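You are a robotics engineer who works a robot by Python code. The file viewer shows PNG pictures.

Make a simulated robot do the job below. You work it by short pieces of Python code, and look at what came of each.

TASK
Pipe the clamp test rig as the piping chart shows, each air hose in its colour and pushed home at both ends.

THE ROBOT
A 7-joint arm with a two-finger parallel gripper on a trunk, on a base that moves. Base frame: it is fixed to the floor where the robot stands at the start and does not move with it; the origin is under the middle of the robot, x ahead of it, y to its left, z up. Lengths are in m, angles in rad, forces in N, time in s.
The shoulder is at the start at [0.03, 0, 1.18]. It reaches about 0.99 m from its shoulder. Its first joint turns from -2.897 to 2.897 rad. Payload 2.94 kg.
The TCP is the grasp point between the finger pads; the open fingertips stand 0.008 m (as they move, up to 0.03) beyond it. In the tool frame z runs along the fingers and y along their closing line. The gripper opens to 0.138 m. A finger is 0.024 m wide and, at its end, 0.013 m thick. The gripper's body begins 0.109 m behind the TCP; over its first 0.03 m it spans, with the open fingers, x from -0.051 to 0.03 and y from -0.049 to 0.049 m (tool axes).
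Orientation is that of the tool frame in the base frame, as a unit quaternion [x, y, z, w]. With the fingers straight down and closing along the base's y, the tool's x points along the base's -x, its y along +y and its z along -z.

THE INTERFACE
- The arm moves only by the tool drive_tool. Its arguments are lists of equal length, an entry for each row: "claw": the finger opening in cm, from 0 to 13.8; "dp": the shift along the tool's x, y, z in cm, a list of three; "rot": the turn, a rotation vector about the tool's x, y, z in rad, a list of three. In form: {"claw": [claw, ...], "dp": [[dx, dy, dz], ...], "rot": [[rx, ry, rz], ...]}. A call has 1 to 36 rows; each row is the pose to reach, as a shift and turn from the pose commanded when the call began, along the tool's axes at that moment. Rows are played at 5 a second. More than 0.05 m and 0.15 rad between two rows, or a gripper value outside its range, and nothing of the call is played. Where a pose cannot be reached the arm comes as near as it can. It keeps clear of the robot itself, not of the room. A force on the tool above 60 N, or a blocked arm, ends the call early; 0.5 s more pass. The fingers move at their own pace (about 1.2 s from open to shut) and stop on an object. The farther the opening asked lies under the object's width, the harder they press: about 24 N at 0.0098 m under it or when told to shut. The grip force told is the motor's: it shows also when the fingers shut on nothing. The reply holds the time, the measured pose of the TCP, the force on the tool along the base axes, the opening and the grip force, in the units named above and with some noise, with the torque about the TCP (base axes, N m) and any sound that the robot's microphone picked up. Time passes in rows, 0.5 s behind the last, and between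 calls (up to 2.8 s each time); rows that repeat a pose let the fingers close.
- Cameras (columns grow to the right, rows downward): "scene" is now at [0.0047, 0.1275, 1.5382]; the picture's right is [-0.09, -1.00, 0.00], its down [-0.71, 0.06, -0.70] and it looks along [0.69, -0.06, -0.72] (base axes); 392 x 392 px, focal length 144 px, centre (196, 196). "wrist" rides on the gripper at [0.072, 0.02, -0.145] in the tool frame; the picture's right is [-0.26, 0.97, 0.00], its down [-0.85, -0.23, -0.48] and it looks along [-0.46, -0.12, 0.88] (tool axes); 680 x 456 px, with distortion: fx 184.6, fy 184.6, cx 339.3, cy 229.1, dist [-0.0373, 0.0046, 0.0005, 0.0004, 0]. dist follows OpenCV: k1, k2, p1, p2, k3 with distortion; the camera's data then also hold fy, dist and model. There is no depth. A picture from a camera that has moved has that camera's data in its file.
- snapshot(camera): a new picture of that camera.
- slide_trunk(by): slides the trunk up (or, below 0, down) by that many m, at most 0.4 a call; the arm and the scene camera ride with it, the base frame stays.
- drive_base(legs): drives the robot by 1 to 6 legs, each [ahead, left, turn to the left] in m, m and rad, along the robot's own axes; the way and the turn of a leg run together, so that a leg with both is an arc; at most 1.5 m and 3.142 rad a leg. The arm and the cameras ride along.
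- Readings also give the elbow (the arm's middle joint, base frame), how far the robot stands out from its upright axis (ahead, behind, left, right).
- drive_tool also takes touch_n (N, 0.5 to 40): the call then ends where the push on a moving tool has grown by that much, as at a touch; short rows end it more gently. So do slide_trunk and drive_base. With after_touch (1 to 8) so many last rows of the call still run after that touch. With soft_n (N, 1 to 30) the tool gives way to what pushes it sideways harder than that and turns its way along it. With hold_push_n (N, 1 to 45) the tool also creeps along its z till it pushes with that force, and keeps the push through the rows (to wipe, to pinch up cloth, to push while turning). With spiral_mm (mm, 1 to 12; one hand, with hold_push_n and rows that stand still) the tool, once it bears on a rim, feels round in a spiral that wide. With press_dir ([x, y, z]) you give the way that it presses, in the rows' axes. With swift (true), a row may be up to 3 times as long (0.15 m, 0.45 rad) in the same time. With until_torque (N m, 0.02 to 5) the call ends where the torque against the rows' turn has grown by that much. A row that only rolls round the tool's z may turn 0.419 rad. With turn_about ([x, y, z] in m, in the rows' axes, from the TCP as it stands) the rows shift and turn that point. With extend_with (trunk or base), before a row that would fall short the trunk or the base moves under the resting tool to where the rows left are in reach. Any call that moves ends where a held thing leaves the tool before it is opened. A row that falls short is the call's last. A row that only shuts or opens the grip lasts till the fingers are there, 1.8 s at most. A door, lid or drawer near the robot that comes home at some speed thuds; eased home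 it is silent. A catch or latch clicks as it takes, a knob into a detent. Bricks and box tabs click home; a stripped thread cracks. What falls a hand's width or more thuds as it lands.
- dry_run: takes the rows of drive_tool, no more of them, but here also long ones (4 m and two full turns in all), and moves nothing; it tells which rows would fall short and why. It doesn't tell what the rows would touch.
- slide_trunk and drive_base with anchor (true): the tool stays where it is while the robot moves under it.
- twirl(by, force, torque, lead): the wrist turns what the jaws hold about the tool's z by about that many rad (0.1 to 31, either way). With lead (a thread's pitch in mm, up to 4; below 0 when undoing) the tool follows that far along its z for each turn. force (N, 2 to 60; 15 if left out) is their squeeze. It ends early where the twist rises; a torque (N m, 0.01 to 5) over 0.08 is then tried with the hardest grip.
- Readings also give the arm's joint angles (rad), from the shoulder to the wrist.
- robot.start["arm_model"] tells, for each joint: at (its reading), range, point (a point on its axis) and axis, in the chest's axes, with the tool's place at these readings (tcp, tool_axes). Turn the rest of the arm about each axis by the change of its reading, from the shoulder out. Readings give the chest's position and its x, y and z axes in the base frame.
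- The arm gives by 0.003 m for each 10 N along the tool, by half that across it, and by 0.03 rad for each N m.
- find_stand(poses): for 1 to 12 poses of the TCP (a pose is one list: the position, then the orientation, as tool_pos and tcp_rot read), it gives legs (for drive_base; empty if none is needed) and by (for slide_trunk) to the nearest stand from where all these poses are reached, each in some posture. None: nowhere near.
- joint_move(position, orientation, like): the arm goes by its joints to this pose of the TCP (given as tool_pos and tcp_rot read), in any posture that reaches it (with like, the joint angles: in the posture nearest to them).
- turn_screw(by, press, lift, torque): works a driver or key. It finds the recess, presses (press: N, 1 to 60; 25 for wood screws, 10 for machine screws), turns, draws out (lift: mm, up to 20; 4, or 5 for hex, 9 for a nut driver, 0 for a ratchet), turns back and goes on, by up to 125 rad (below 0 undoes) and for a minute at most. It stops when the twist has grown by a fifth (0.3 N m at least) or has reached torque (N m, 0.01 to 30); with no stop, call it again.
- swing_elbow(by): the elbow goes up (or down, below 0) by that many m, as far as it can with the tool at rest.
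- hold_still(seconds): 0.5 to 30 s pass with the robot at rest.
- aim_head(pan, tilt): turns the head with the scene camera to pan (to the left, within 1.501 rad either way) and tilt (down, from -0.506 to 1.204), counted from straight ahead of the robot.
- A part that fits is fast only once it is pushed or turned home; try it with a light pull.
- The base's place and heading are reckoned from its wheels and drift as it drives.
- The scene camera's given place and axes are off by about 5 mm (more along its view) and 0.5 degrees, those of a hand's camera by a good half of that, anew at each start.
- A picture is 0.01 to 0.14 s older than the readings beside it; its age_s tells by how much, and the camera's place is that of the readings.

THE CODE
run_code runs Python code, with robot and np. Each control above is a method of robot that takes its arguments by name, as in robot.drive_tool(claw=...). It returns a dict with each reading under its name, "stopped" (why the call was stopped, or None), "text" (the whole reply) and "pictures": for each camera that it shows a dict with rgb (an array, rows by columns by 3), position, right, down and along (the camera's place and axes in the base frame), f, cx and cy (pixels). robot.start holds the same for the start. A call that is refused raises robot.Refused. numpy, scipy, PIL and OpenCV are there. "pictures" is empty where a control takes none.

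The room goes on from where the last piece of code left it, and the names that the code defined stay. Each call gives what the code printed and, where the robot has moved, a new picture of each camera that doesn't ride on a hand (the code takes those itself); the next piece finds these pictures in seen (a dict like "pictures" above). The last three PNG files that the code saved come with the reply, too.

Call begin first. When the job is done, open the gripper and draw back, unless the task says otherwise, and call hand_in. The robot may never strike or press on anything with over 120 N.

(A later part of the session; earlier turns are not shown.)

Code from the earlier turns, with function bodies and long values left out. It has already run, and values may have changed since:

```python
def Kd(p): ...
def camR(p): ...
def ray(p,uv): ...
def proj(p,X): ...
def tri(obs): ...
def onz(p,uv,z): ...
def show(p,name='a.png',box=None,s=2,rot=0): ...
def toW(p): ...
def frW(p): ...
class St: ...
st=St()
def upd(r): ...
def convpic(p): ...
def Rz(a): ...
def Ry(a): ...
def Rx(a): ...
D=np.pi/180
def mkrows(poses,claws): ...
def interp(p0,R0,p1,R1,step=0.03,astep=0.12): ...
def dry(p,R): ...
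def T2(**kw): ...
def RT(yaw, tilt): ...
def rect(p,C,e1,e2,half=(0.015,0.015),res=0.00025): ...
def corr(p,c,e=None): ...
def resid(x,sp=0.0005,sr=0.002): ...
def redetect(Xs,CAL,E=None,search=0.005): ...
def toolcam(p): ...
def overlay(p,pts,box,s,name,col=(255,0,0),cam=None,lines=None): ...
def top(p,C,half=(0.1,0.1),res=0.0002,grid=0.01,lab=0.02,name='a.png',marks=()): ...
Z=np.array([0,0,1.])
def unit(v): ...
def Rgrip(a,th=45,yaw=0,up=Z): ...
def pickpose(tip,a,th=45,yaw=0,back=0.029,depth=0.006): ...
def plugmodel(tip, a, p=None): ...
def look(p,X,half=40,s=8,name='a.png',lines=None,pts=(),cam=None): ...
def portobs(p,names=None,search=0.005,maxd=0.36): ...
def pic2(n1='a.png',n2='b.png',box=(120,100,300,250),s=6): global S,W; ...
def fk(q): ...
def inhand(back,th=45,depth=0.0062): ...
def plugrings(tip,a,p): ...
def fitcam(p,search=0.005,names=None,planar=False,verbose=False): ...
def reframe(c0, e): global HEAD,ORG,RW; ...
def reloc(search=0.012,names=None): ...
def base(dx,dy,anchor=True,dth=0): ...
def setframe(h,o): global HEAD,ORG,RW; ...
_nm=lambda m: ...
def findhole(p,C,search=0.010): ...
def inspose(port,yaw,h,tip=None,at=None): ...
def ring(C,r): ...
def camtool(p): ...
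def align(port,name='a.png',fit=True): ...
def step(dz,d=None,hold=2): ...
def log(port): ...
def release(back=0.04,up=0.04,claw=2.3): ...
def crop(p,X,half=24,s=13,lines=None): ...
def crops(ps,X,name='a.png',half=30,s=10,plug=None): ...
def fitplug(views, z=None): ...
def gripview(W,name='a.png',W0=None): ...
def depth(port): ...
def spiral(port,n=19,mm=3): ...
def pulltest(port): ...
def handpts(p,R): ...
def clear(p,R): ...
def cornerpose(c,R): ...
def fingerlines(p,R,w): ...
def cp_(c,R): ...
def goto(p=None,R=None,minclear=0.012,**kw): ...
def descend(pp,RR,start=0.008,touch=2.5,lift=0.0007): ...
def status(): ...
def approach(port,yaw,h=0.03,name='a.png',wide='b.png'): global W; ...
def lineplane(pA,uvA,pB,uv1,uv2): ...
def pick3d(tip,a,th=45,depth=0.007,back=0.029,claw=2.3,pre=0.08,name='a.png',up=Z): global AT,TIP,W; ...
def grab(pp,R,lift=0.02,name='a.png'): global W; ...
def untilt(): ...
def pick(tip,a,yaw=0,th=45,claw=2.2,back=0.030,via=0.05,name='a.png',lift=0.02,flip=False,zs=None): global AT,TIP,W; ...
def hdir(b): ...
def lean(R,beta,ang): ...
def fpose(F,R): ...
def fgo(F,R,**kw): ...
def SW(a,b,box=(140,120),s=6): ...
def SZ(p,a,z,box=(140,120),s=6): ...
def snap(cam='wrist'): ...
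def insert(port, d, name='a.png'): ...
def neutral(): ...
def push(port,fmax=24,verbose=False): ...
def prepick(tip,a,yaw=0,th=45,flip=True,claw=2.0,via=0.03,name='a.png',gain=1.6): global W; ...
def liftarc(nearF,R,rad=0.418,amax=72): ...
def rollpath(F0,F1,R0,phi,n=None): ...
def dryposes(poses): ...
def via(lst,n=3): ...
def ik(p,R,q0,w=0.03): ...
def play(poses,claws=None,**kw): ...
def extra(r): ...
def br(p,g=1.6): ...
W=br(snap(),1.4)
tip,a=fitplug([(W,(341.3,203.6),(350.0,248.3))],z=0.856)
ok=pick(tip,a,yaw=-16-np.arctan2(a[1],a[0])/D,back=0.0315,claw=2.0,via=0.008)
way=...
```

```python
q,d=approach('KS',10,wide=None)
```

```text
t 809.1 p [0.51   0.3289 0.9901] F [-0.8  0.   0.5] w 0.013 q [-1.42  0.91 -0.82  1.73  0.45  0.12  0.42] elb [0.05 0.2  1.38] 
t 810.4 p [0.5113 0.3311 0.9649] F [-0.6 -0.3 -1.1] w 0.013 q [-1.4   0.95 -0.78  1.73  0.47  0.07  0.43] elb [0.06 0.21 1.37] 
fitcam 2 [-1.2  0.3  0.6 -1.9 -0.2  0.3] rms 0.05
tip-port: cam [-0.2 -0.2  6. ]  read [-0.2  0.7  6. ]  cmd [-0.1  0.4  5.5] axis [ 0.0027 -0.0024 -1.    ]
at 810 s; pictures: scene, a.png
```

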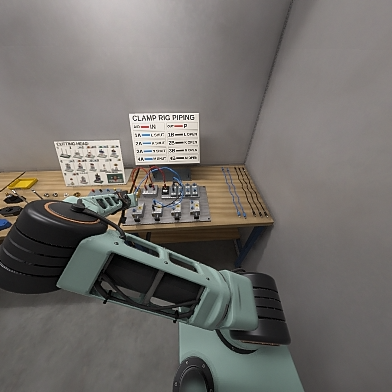

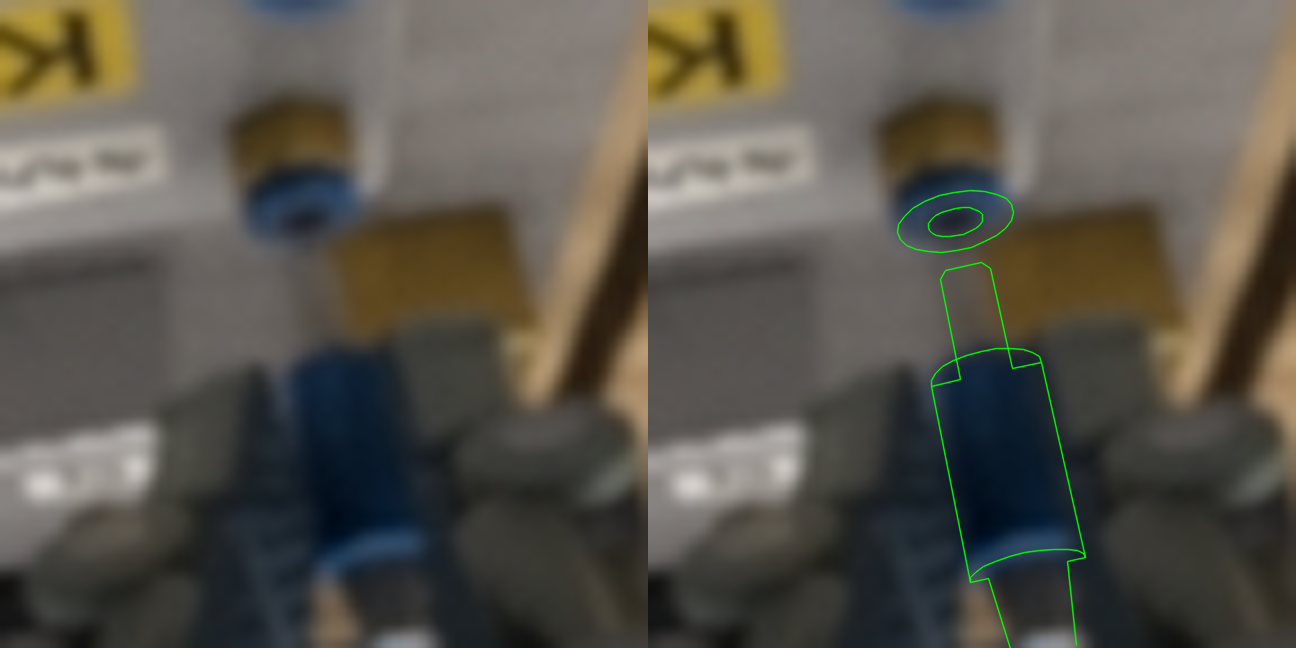

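```python
ok=insert('KS',d,name='c.png')
if ok:
    release(0.06,0.06)
    goto([0.46,0.25,1.12],RT(10,25),hold=2); status()
    pic2()
```

```text
try 0 0
1:-0 -1:0 -2:1 -4:2 -5:3 -7:5 -8:4 -10:6 -11:7 -13:8 -14:11 -16:11 -17:14 -19:15 -20:13['heard: snap']
 cmd [  0.    0.  -20.5] read [  1.7   1.1 -14.4] F [ 0.1  0.  12.9] T [ 0.06 -0.34  0.  ] w 0.013 ['heard: snap']
 cmd [ 0.   0.  -9.8] read [  0.5   0.8 -14.6] F [ 1.9  0.7 -6.7] T [-0.01  0.11  0.05] w 0.013 []
HELD
fitcam 2 [-0.2 -1.  -0.2 -3.  -0.1  0.4] rms 0.05
tip-port: cam [  0.9  -0.4 -14.2]  read [  0.5   0.7 -14.6]  cmd [  0.    0.  -13.5] axis [ 0.0029 -0.0039 -1.    ]
RESULT KS ok
t 831.4 p [0.4525 0.3212 1.009 ] F [-0.4  0.8 -0.9] w 0.0227 q [-1.62  0.84 -0.93  1.9   0.47  0.1   0.45] elb [-0.    0.2   1.41] 
t 833.0 p [0.4588 0.2497 1.1187] F [-0.3 -0.4 -0.7] w 0.0227 q [-1.39  0.51 -0.92  1.72  0.34  0.7   0.24] elb [0.04 0.1  1.48]
at 833 s; pictures: scene, c.png, a.png, b.png
```

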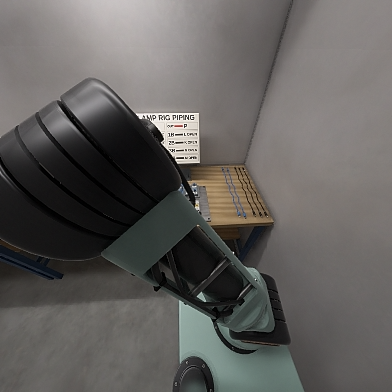

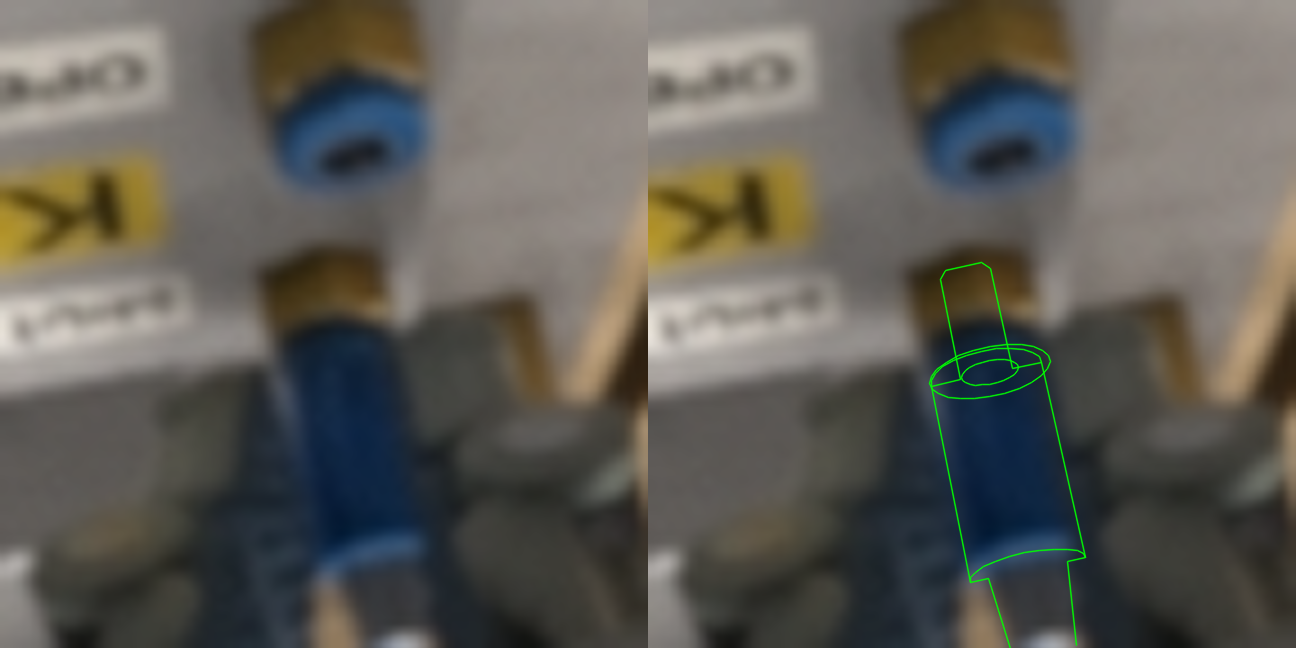

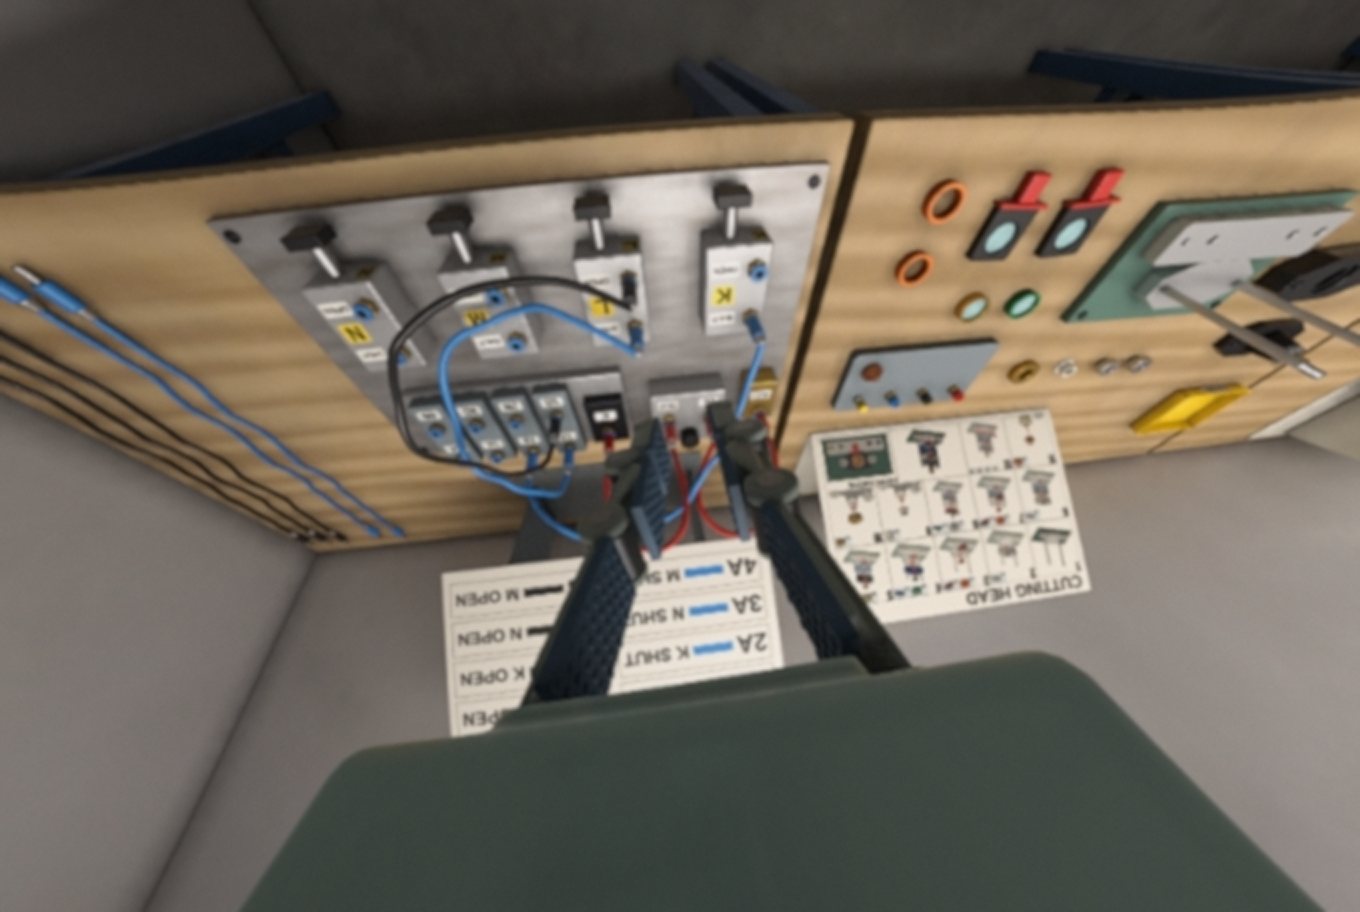

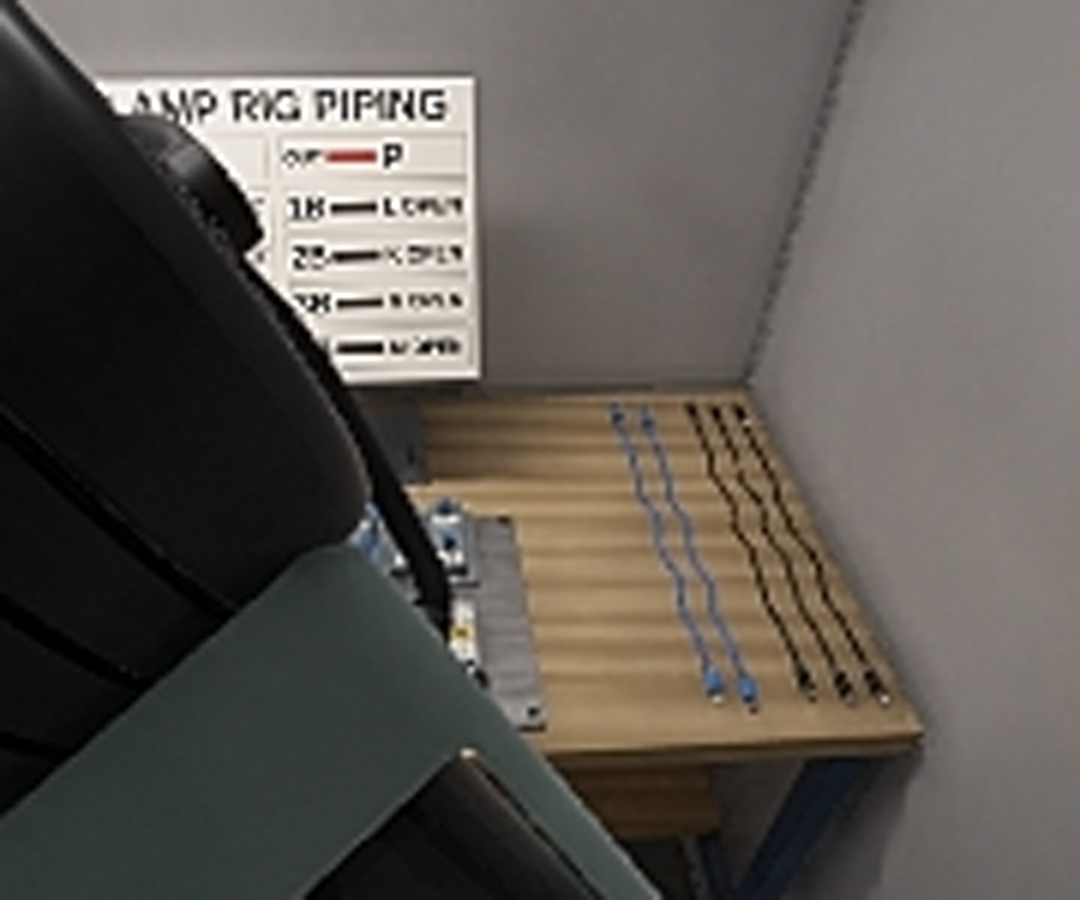

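```python
goto([0.50,0.12,1.16],RT(5,5)); status()
goto([0.52,-0.10,1.13],RT(0,0)); status()
c=toW(st.r['chest position']); base(0.04-c[0],-0.117-c[1],anchor=True)
goto([0.47,-0.22,1.0],RT(0,-25))
goto([0.475,-0.272,0.95],RT(0,-30),hold=3); status()
p=reloc(0.012); p=reloc(0.005)
W=snap(); top(W,np.array([0.45,-0.28,0.856]),half=(0.04,0.04),res=0.0001); show(W,'b.png')
```

```text
t 834.4 p [0.4997 0.118  1.1594] F [-0.1  0.2  0.1] w 0.0227 q [-0.93  0.58 -0.85  1.38  0.44  1.28 -0.01] elb [0.13 0.07 1.47] 
t 836.5 p [ 0.5189 -0.1003  1.1303] F [ 0.7  0.6 -0.2] w 0.0227 q [-0.52  0.62 -0.86  1.42  0.47  1.32 -0.36] elb [0.19 0.01 1.46] 
[] chest [ 0.0414 -0.1175  1.1816]
t 839.1 p [ 0.5191 -0.0983  1.13  ] F [-0.6 -0.2 -0.3] w 0.0227 q [-0.82  0.37 -0.96  1.78  0.32  1.17 -0.24] elb [ 0.19 -0.03  1.51] 
t 842.1 p [ 0.4738 -0.2723  0.9497] F [0.5 0.2 1.2] w 0.0227 q [-0.2   0.97 -0.76  1.52  0.39  1.36 -0.63] elb [ 0.38 -0.08  1.36] 
fitcam 3 [ 1.2 -0.4  0.  -0.   0.  -1.3] rms 0.03
fitcam 3 [0. 0. 0. 0. 0. 0.] rms 0.0
at 842 s; pictures: scene, a.png, b.png
```

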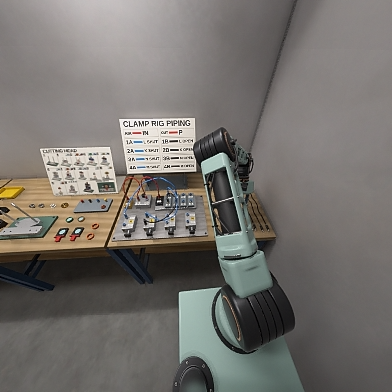

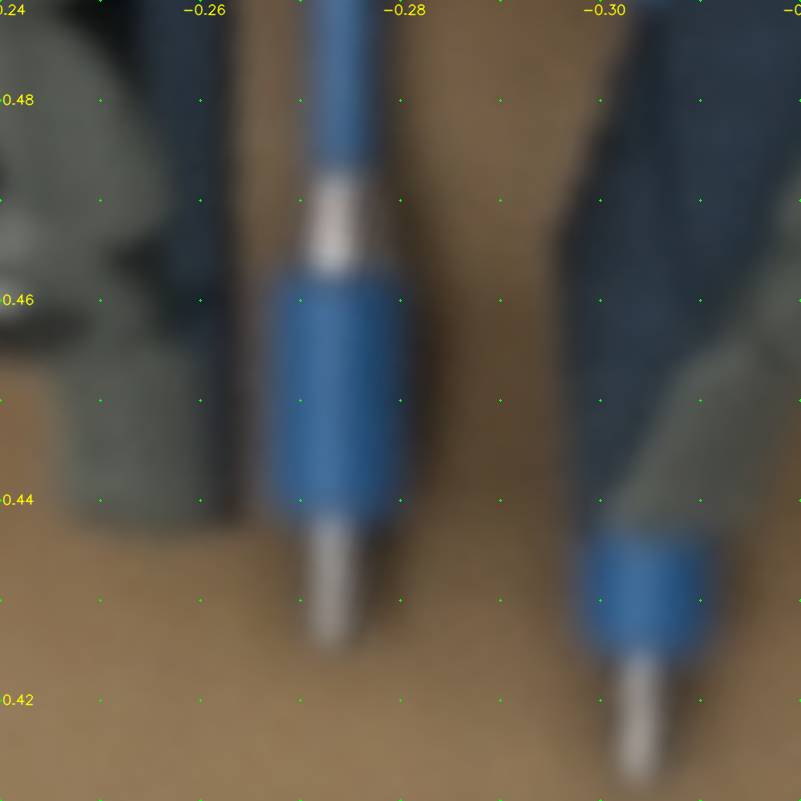

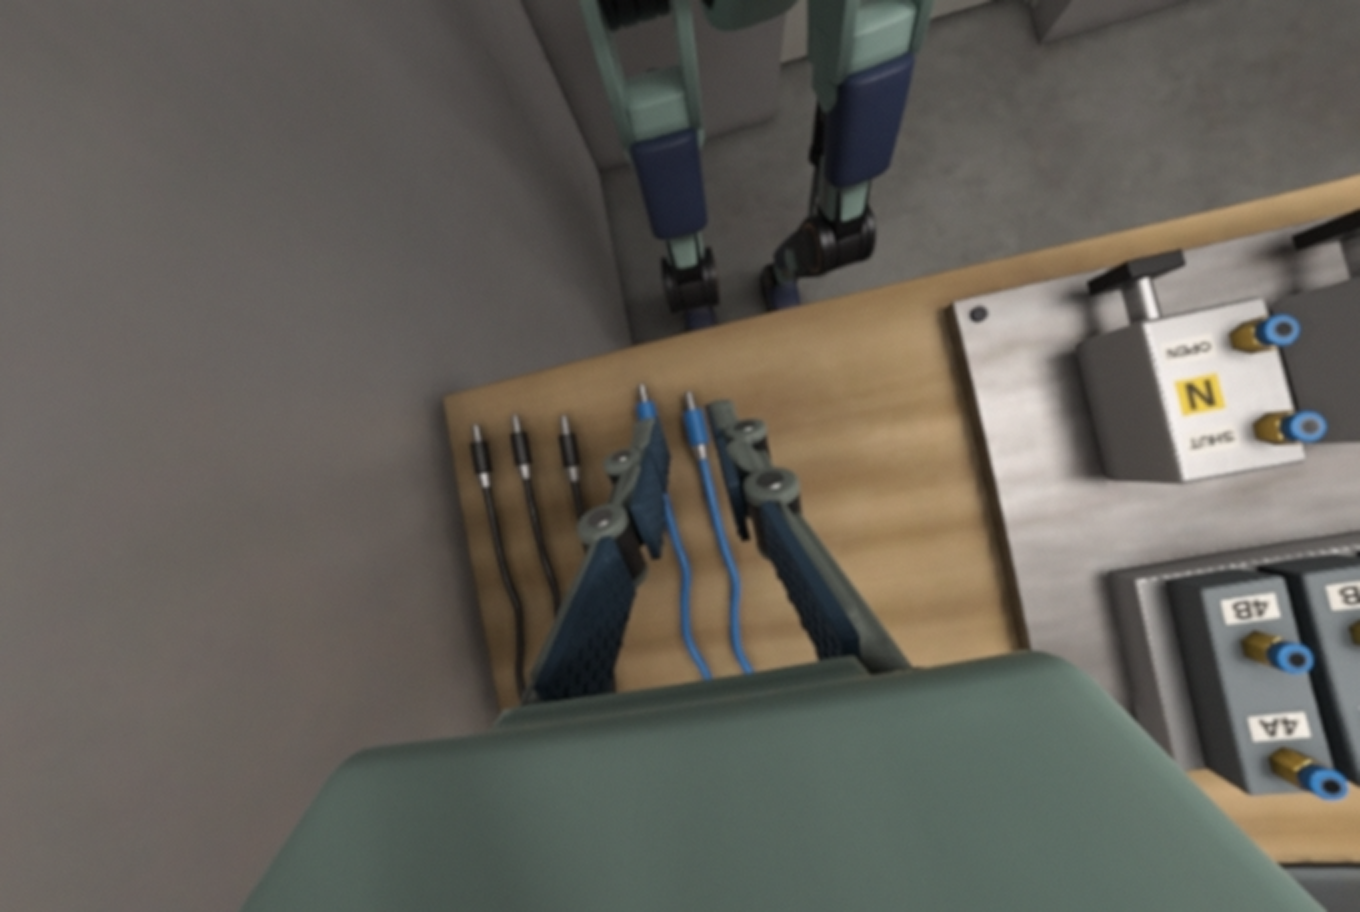

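```python
tip=np.array([0.4247,-0.2732,0.856]); a=unit([-0.0475,0.0008,0])
ok=pick(tip,a,back=0.0315,claw=1.9,name='c.png'); print(ok)
if ok:
    fgo([0.485,-0.26,0.97],RT(5,-30))
    fgo([0.51,-0.21,1.03],RT(25,10))
    fgo([0.57,-0.13,1.04],RT(55,40),hold=3)
    pic2()
```

```text
pick [ 0.4687 -0.2739  0.879 ] {'chart': np.float64(0.173), 'wall': np.float64(0.135), 'reach': np.float64(0.622)}
touch dz -0.0009
t 849.4 p [ 0.4707 -0.2734  0.9003] F [0.5 0.4 0.5] w 0.0131 q [-0.11  1.24 -0.7   1.24  0.36  1.6  -0.56] elb [ 0.42 -0.1   1.28] 
True
t 850.9 p [ 0.4747 -0.2609  0.9917] F [-0.8  0.5 -0.3] w 0.0131 q [-0.26  0.89 -0.78  1.54  0.32  1.4  -0.66] elb [ 0.37 -0.06  1.39] 
t 852.8 p [ 0.4914 -0.2182  1.0414] F [ 0.3 -0.4 -0.5] w 0.0131 q [-0.29  0.3  -0.69  2.09  0.46  0.75 -1.13] elb [ 0.2  -0.1   1.52] 
t 854.8 p [ 0.5564 -0.1493  1.0393] F [0.1 0.2 0.4] w 0.0131 q [ 0.12  0.44 -0.37  2.05  1.15  0.96 -2.24] elb [ 0.25 -0.15  1.5 ]
at 855 s; pictures: scene, c.png, a.png, b.png
```

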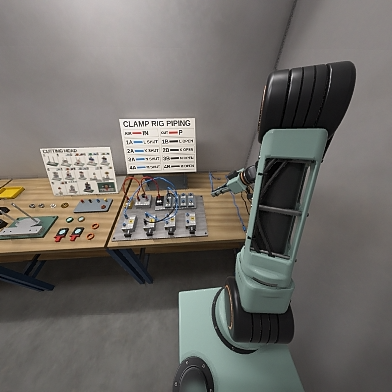

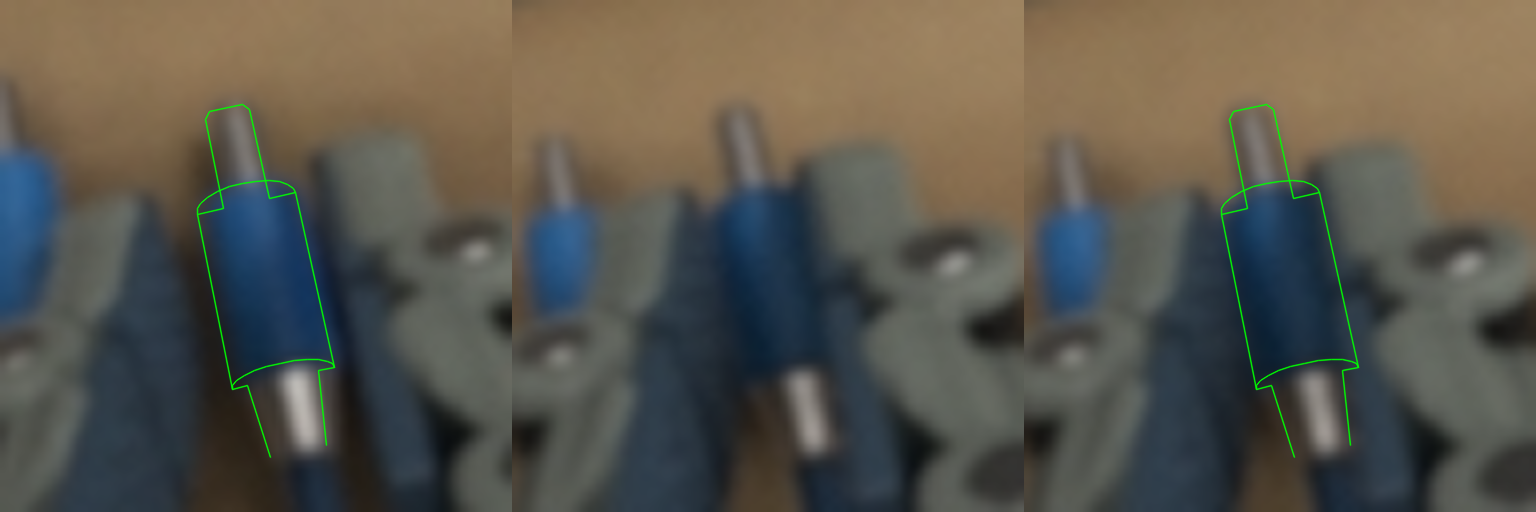

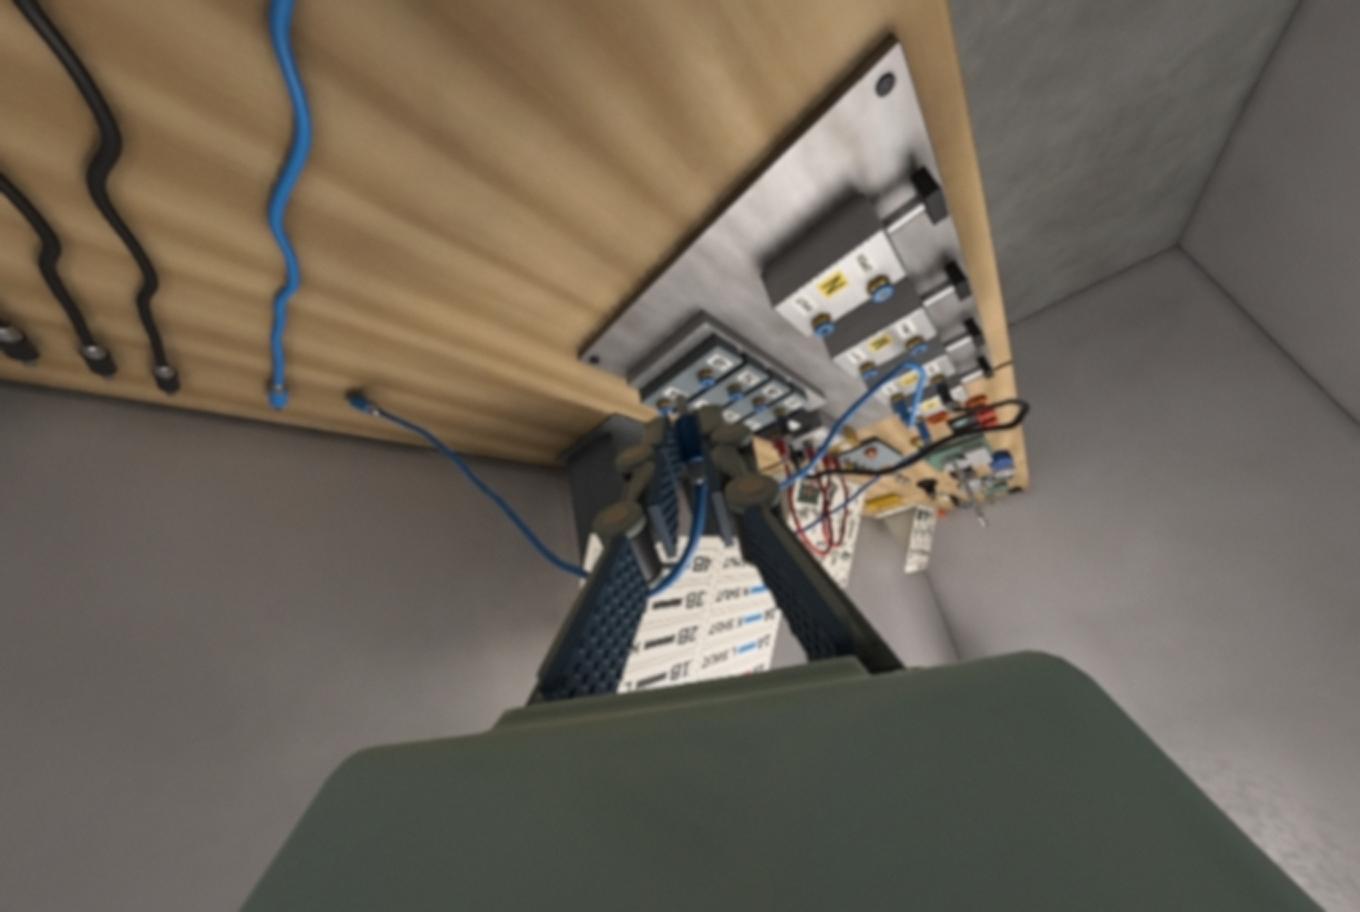

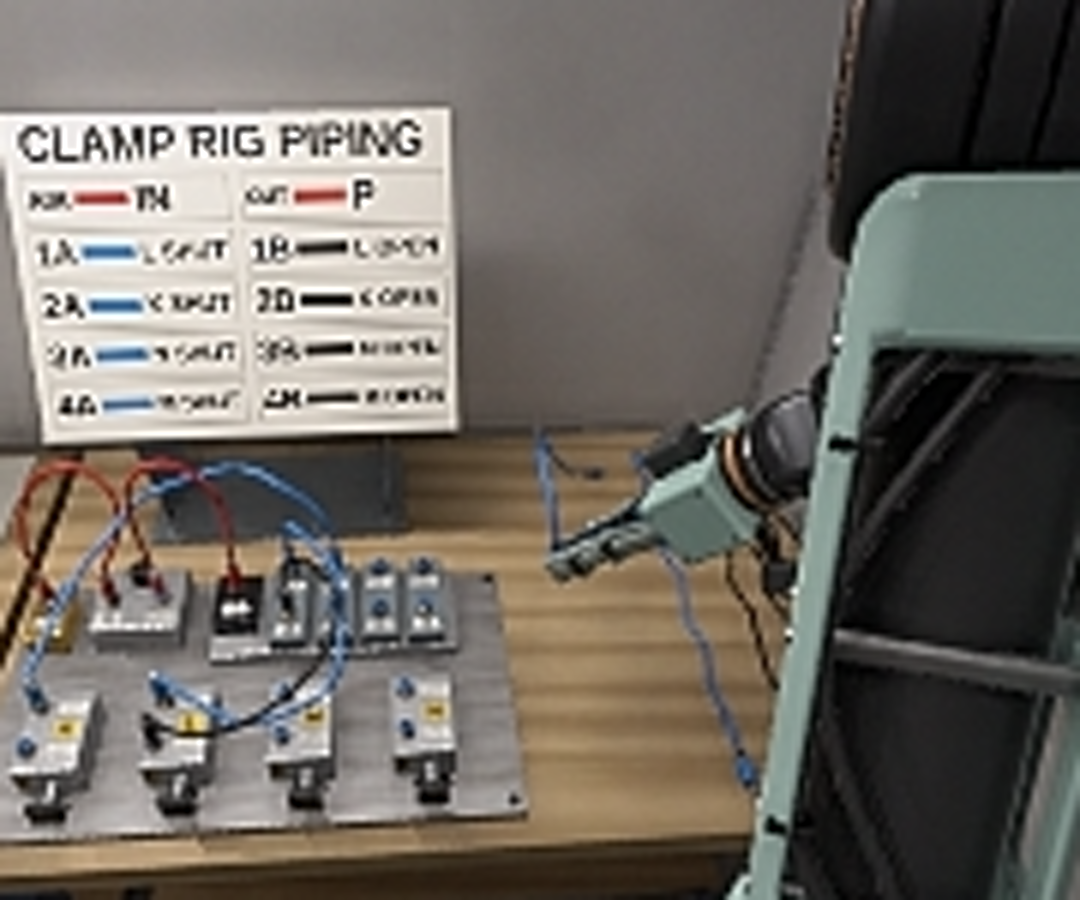

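```python
fgo([0.665,-0.04,1.02],RT(72,45),hold=1)
q,d=approach('A3',75,h=0.02)
```

```text
t 857.0 p [ 0.6582 -0.062   1.0163] F [ 1.   0.1 -0.7] w 0.0131 q [ 0.07  0.75 -0.25  1.6   1.13  1.12 -2.21] elb [ 0.34 -0.14  1.42] 
t 858.2 p [ 0.6814 -0.0014  0.9734] F [ 0.4 -0.6 -0.2] w 0.0131 q [ 0.    0.87 -0.19  1.5   1.15  1.05 -2.18] elb [ 0.37 -0.12  1.39] 
t 859.8 p [ 0.6824 -0.003   0.959 ] F [-0.7 -0.9 -0.7] w 0.0131 q [ 0.01  0.9  -0.18  1.5   1.16  1.04 -2.2 ] elb [ 0.37 -0.12  1.38] 
fitcam 8 [-0.5 -1.7 -0.1 -1.2  0.7  2.4] rms 0.24
tip-port: cam [-1.3 -1.9  5.1]  read [-0.3 -2.   5.5]  cmd [-0.1 -0.9  5.2] axis [-0.0016 -0.004  -1.    ]
at 860 s; pictures: scene, b.png, a.png
```

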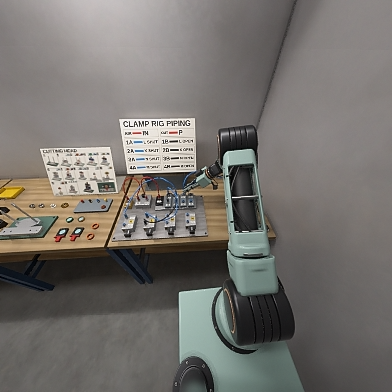

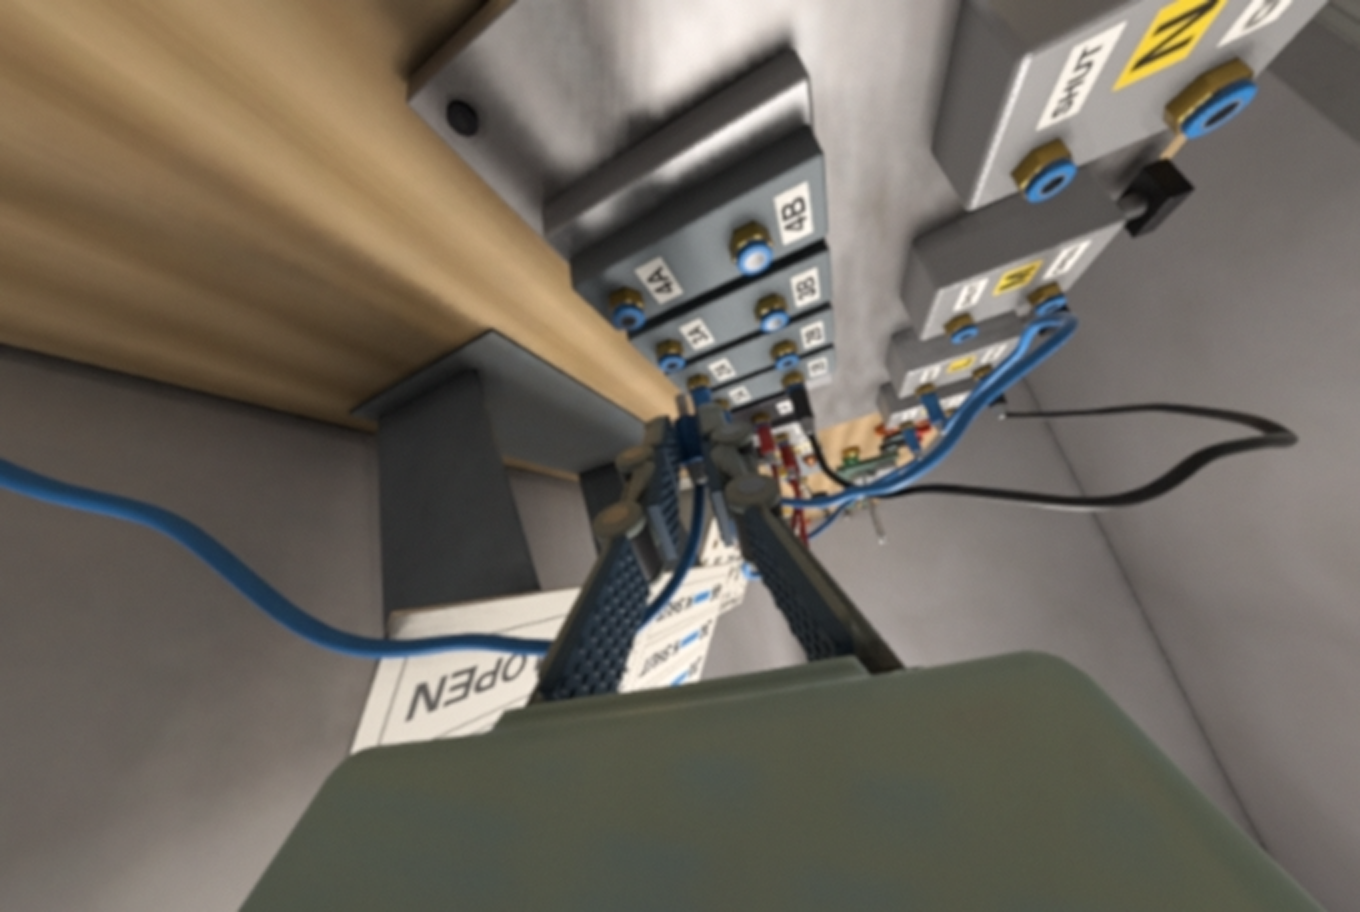

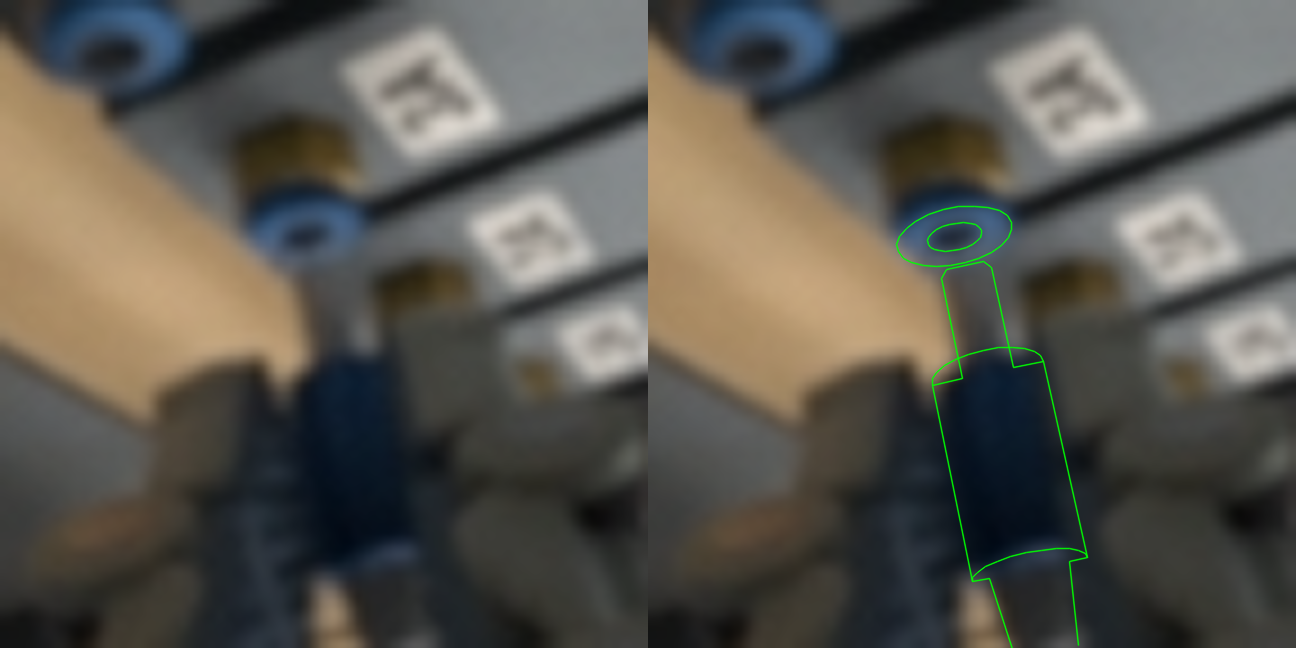

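```python
ok=insert('A3',d,name='c.png')
if ok:
    release(0.06,0.04)
    goto([0.65,-0.13,1.06],RT(70,30),hold=2); status()
    pic2()
```

```text
try 0 0
1:-0 -1:-1 -2:1 -4:4 -5:7 -7:9
 cmd [ 0.  0. -7.] read [ 0.7  1.6 -1.9] F [-1.2 -0.6  8.7] T [ 0.15 -0.   -0.01] w 0.0131 []
RIM?
try 1.3 0
1:-0 -1:-0 -2:-0 -4:1 -5:2 -7:4 -8:5 -10:4 -11:5 -13:7 -14:9 -16:11 -17:13 -19:16 -20:12['heard: snap']
 cmd [  0.3   1.3 -20.5] read [  1.7   3.  -15.3] F [-0.9  0.5 11.7] T [ 0.26 -0.    0.01] w 0.0131 ['heard: snap']
 cmd [  0.3   1.3 -12.2] read [  1.5   2.7 -15.5] F [ 0.6  1.6 -5.2] T [-0.03  0.01  0.04] w 0.0131 []
HELD
fitcam 5 [-0.5 -2.3 -0.5 -2.  -0.9  0.8] rms 0.21
tip-port: cam [  1.    1.3 -15.5]  read [  1.5   2.7 -15.6]  cmd [  0.3   1.3 -14.3] axis [-0.0019 -0.0053 -1.    ]
RESULT A3 ok
t 883.7 p [ 0.6678 -0.0561  0.9843] F [0.2 0.3 0.4] w 0.0228 q [ 0.07  0.84 -0.23  1.52  1.12  1.13 -2.23] elb [ 0.36 -0.14  1.4 ] 
t 885.1 p [ 0.651  -0.1295  1.0589] F [-0.7  0.2 -0.1] w 0.0228 q [-0.01  0.65 -0.4   1.52  0.86  1.15 -1.95] elb [ 0.32 -0.13  1.45]
at 885 s; pictures: scene, c.png, a.png, b.png
```

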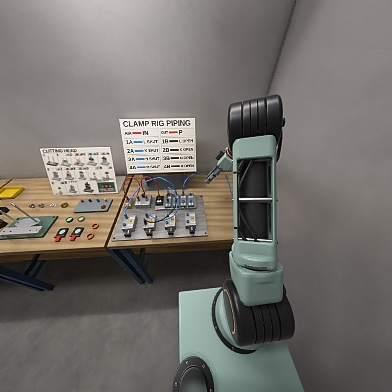

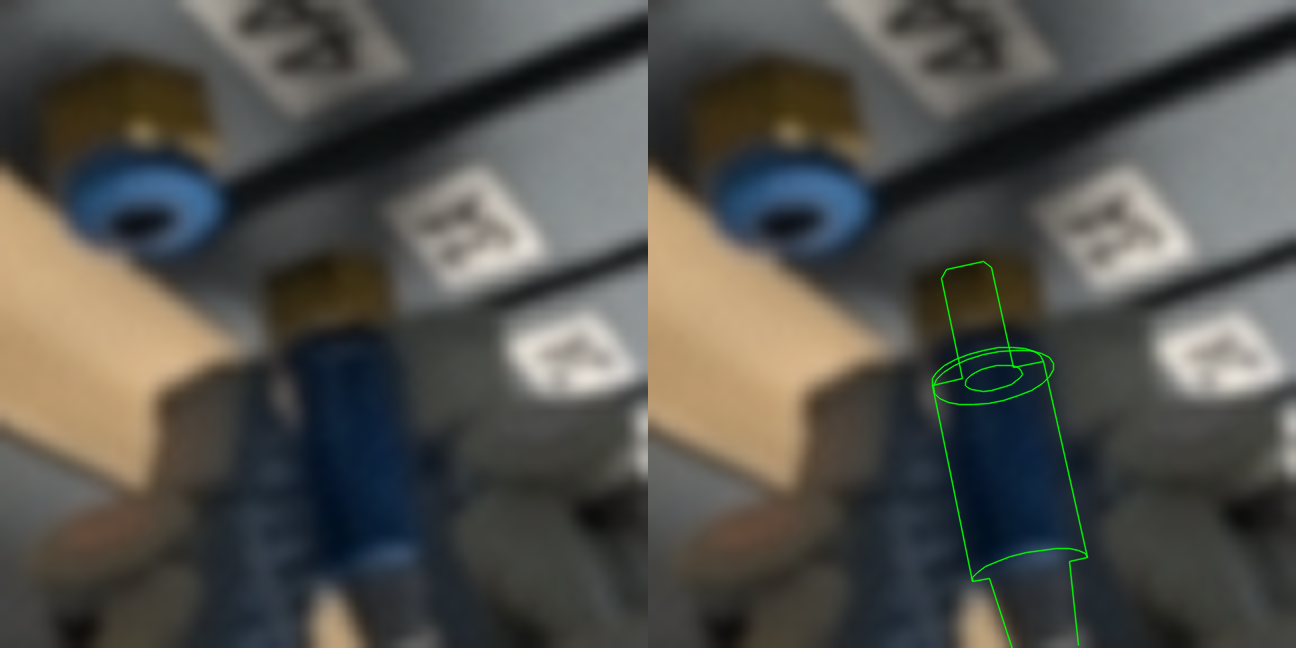

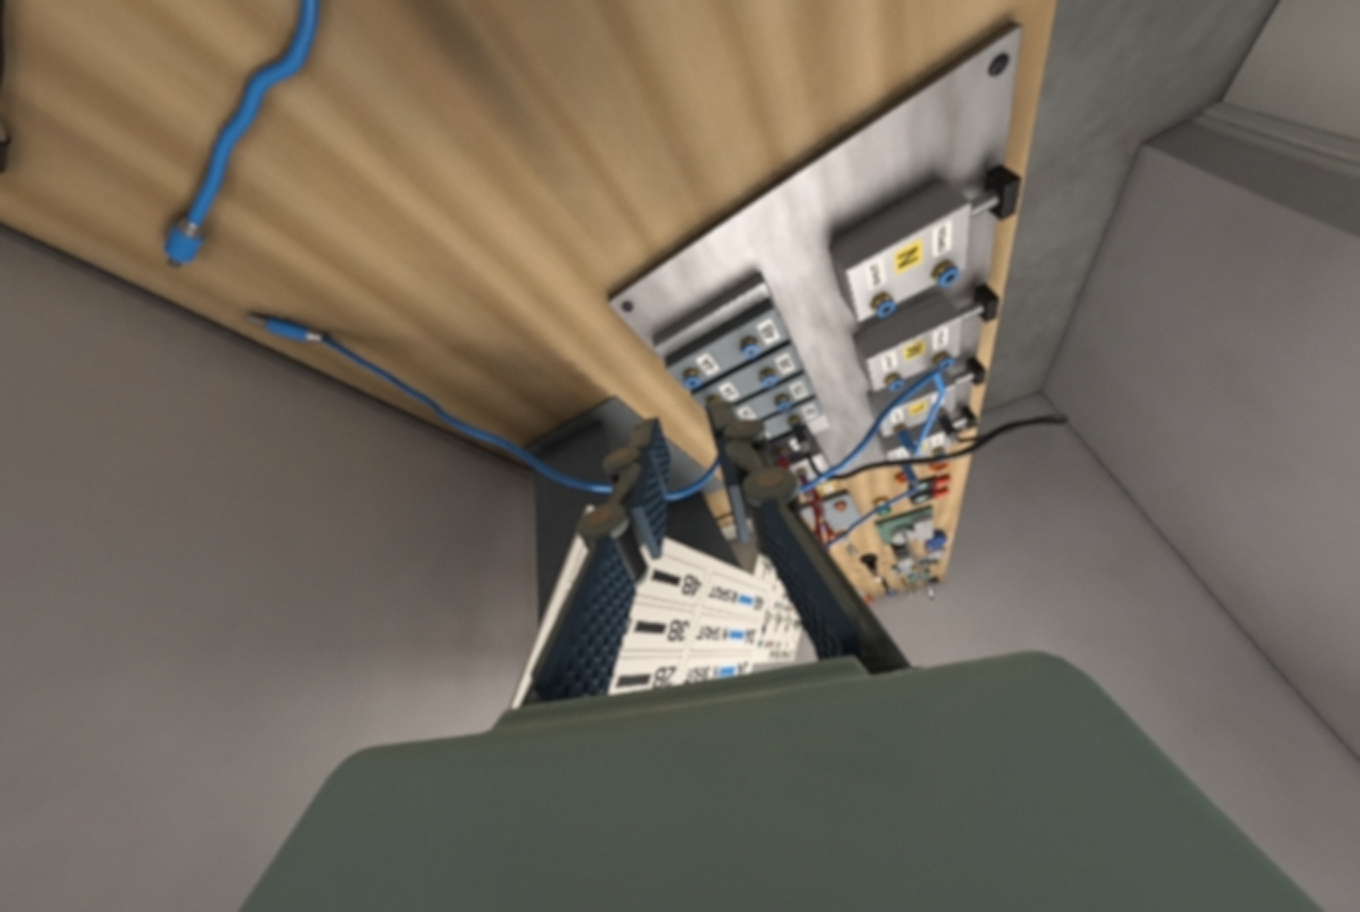

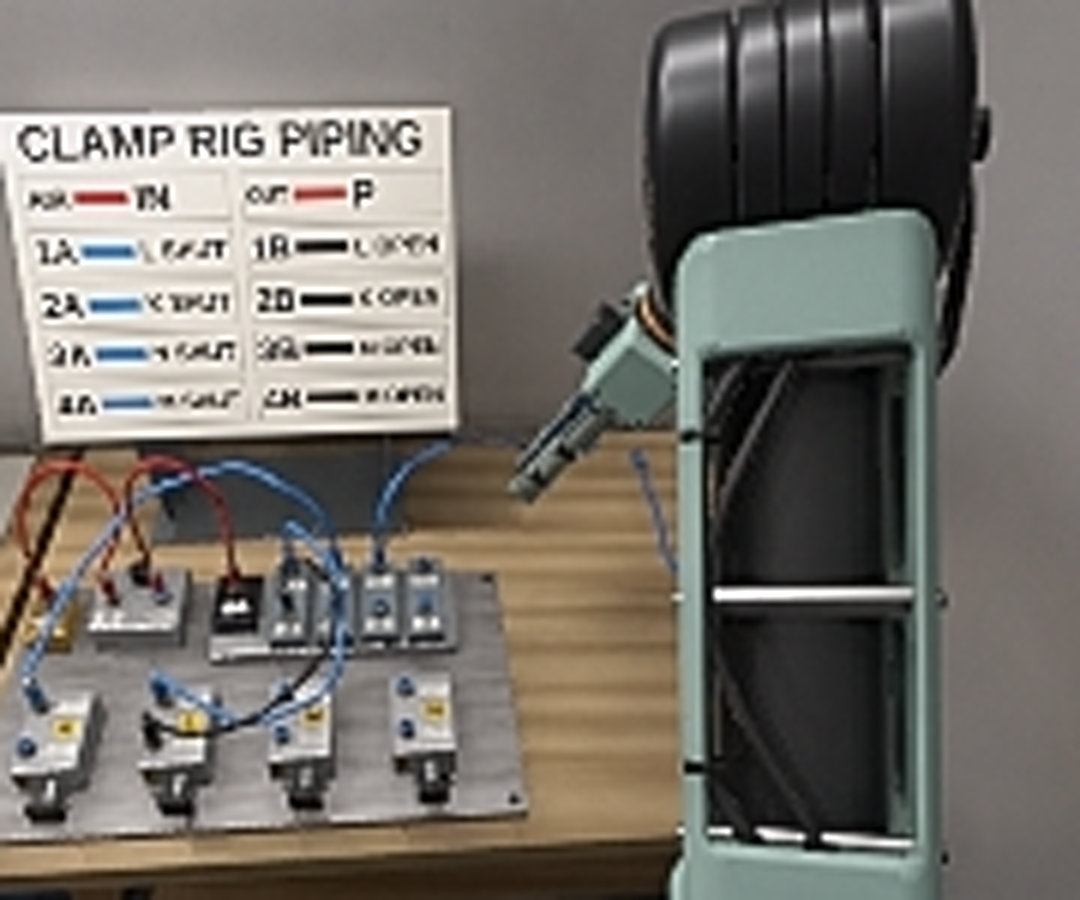

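```python
tip,a=fitplug([(W,(124,158.5),(162,169.3))],z=0.856)
def farpose(tip,a,hy,back=0.027):
    yw=hy-np.arctan2(a[1],a[0])/D
    return pickpose(tip,a,th=45,yaw=yw,back=back,depth=0.0065)
for hy in (-16,-22,-28,-34): print(hy,clear(*farpose(tip,a,hy)))
pp,RR=farpose(tip,a,-22)
goto([0.66,-0.2,1.08],RT(110,0),claw=4.6); goto([0.74,-0.22,1.03],RT(155,-35))
goto(pp+np.array([-0.04,0,0.08]),RR); goto(pp+Z*0.04,RR,step=0.02,hold=3); status()
W=snap(); crops([br(W,1.5)],tip-a*0.024,half=45,s=9,plug=(tip,a)); show(br(W,1.3),'b.png')
```

```text
len 0.04763294974837567
tip [ 0.9405 -0.2749  0.856 ] a [ 0.3753 -0.9269  0.    ] pitch -0.0 yaw -68.0
-16 {'chart': np.float64(0.065), 'wall': np.float64(0.207), 'reach': np.float64(0.676)}
-22 {'chart': np.float64(0.043), 'wall': np.float64(0.211), 'reach': np.float64(0.681)}
-28 {'chart': np.float64(0.022), 'wall': np.float64(0.211), 'reach': np.float64(0.689)}
-34 {'chart': np.float64(0.007), 'wall': np.float64(0.211), 'reach': np.float64(0.699)}
t 892.5 p [ 0.9173 -0.2437  0.9181] F [-0.9 -0.1  0.5] w 0.0457 q [-0.03  1.27 -0.28  0.86 -0.12  0.29 -2.61] elb [ 0.43 -0.11  1.26]
at 893 s; pictures: scene, a.png, b.png
```

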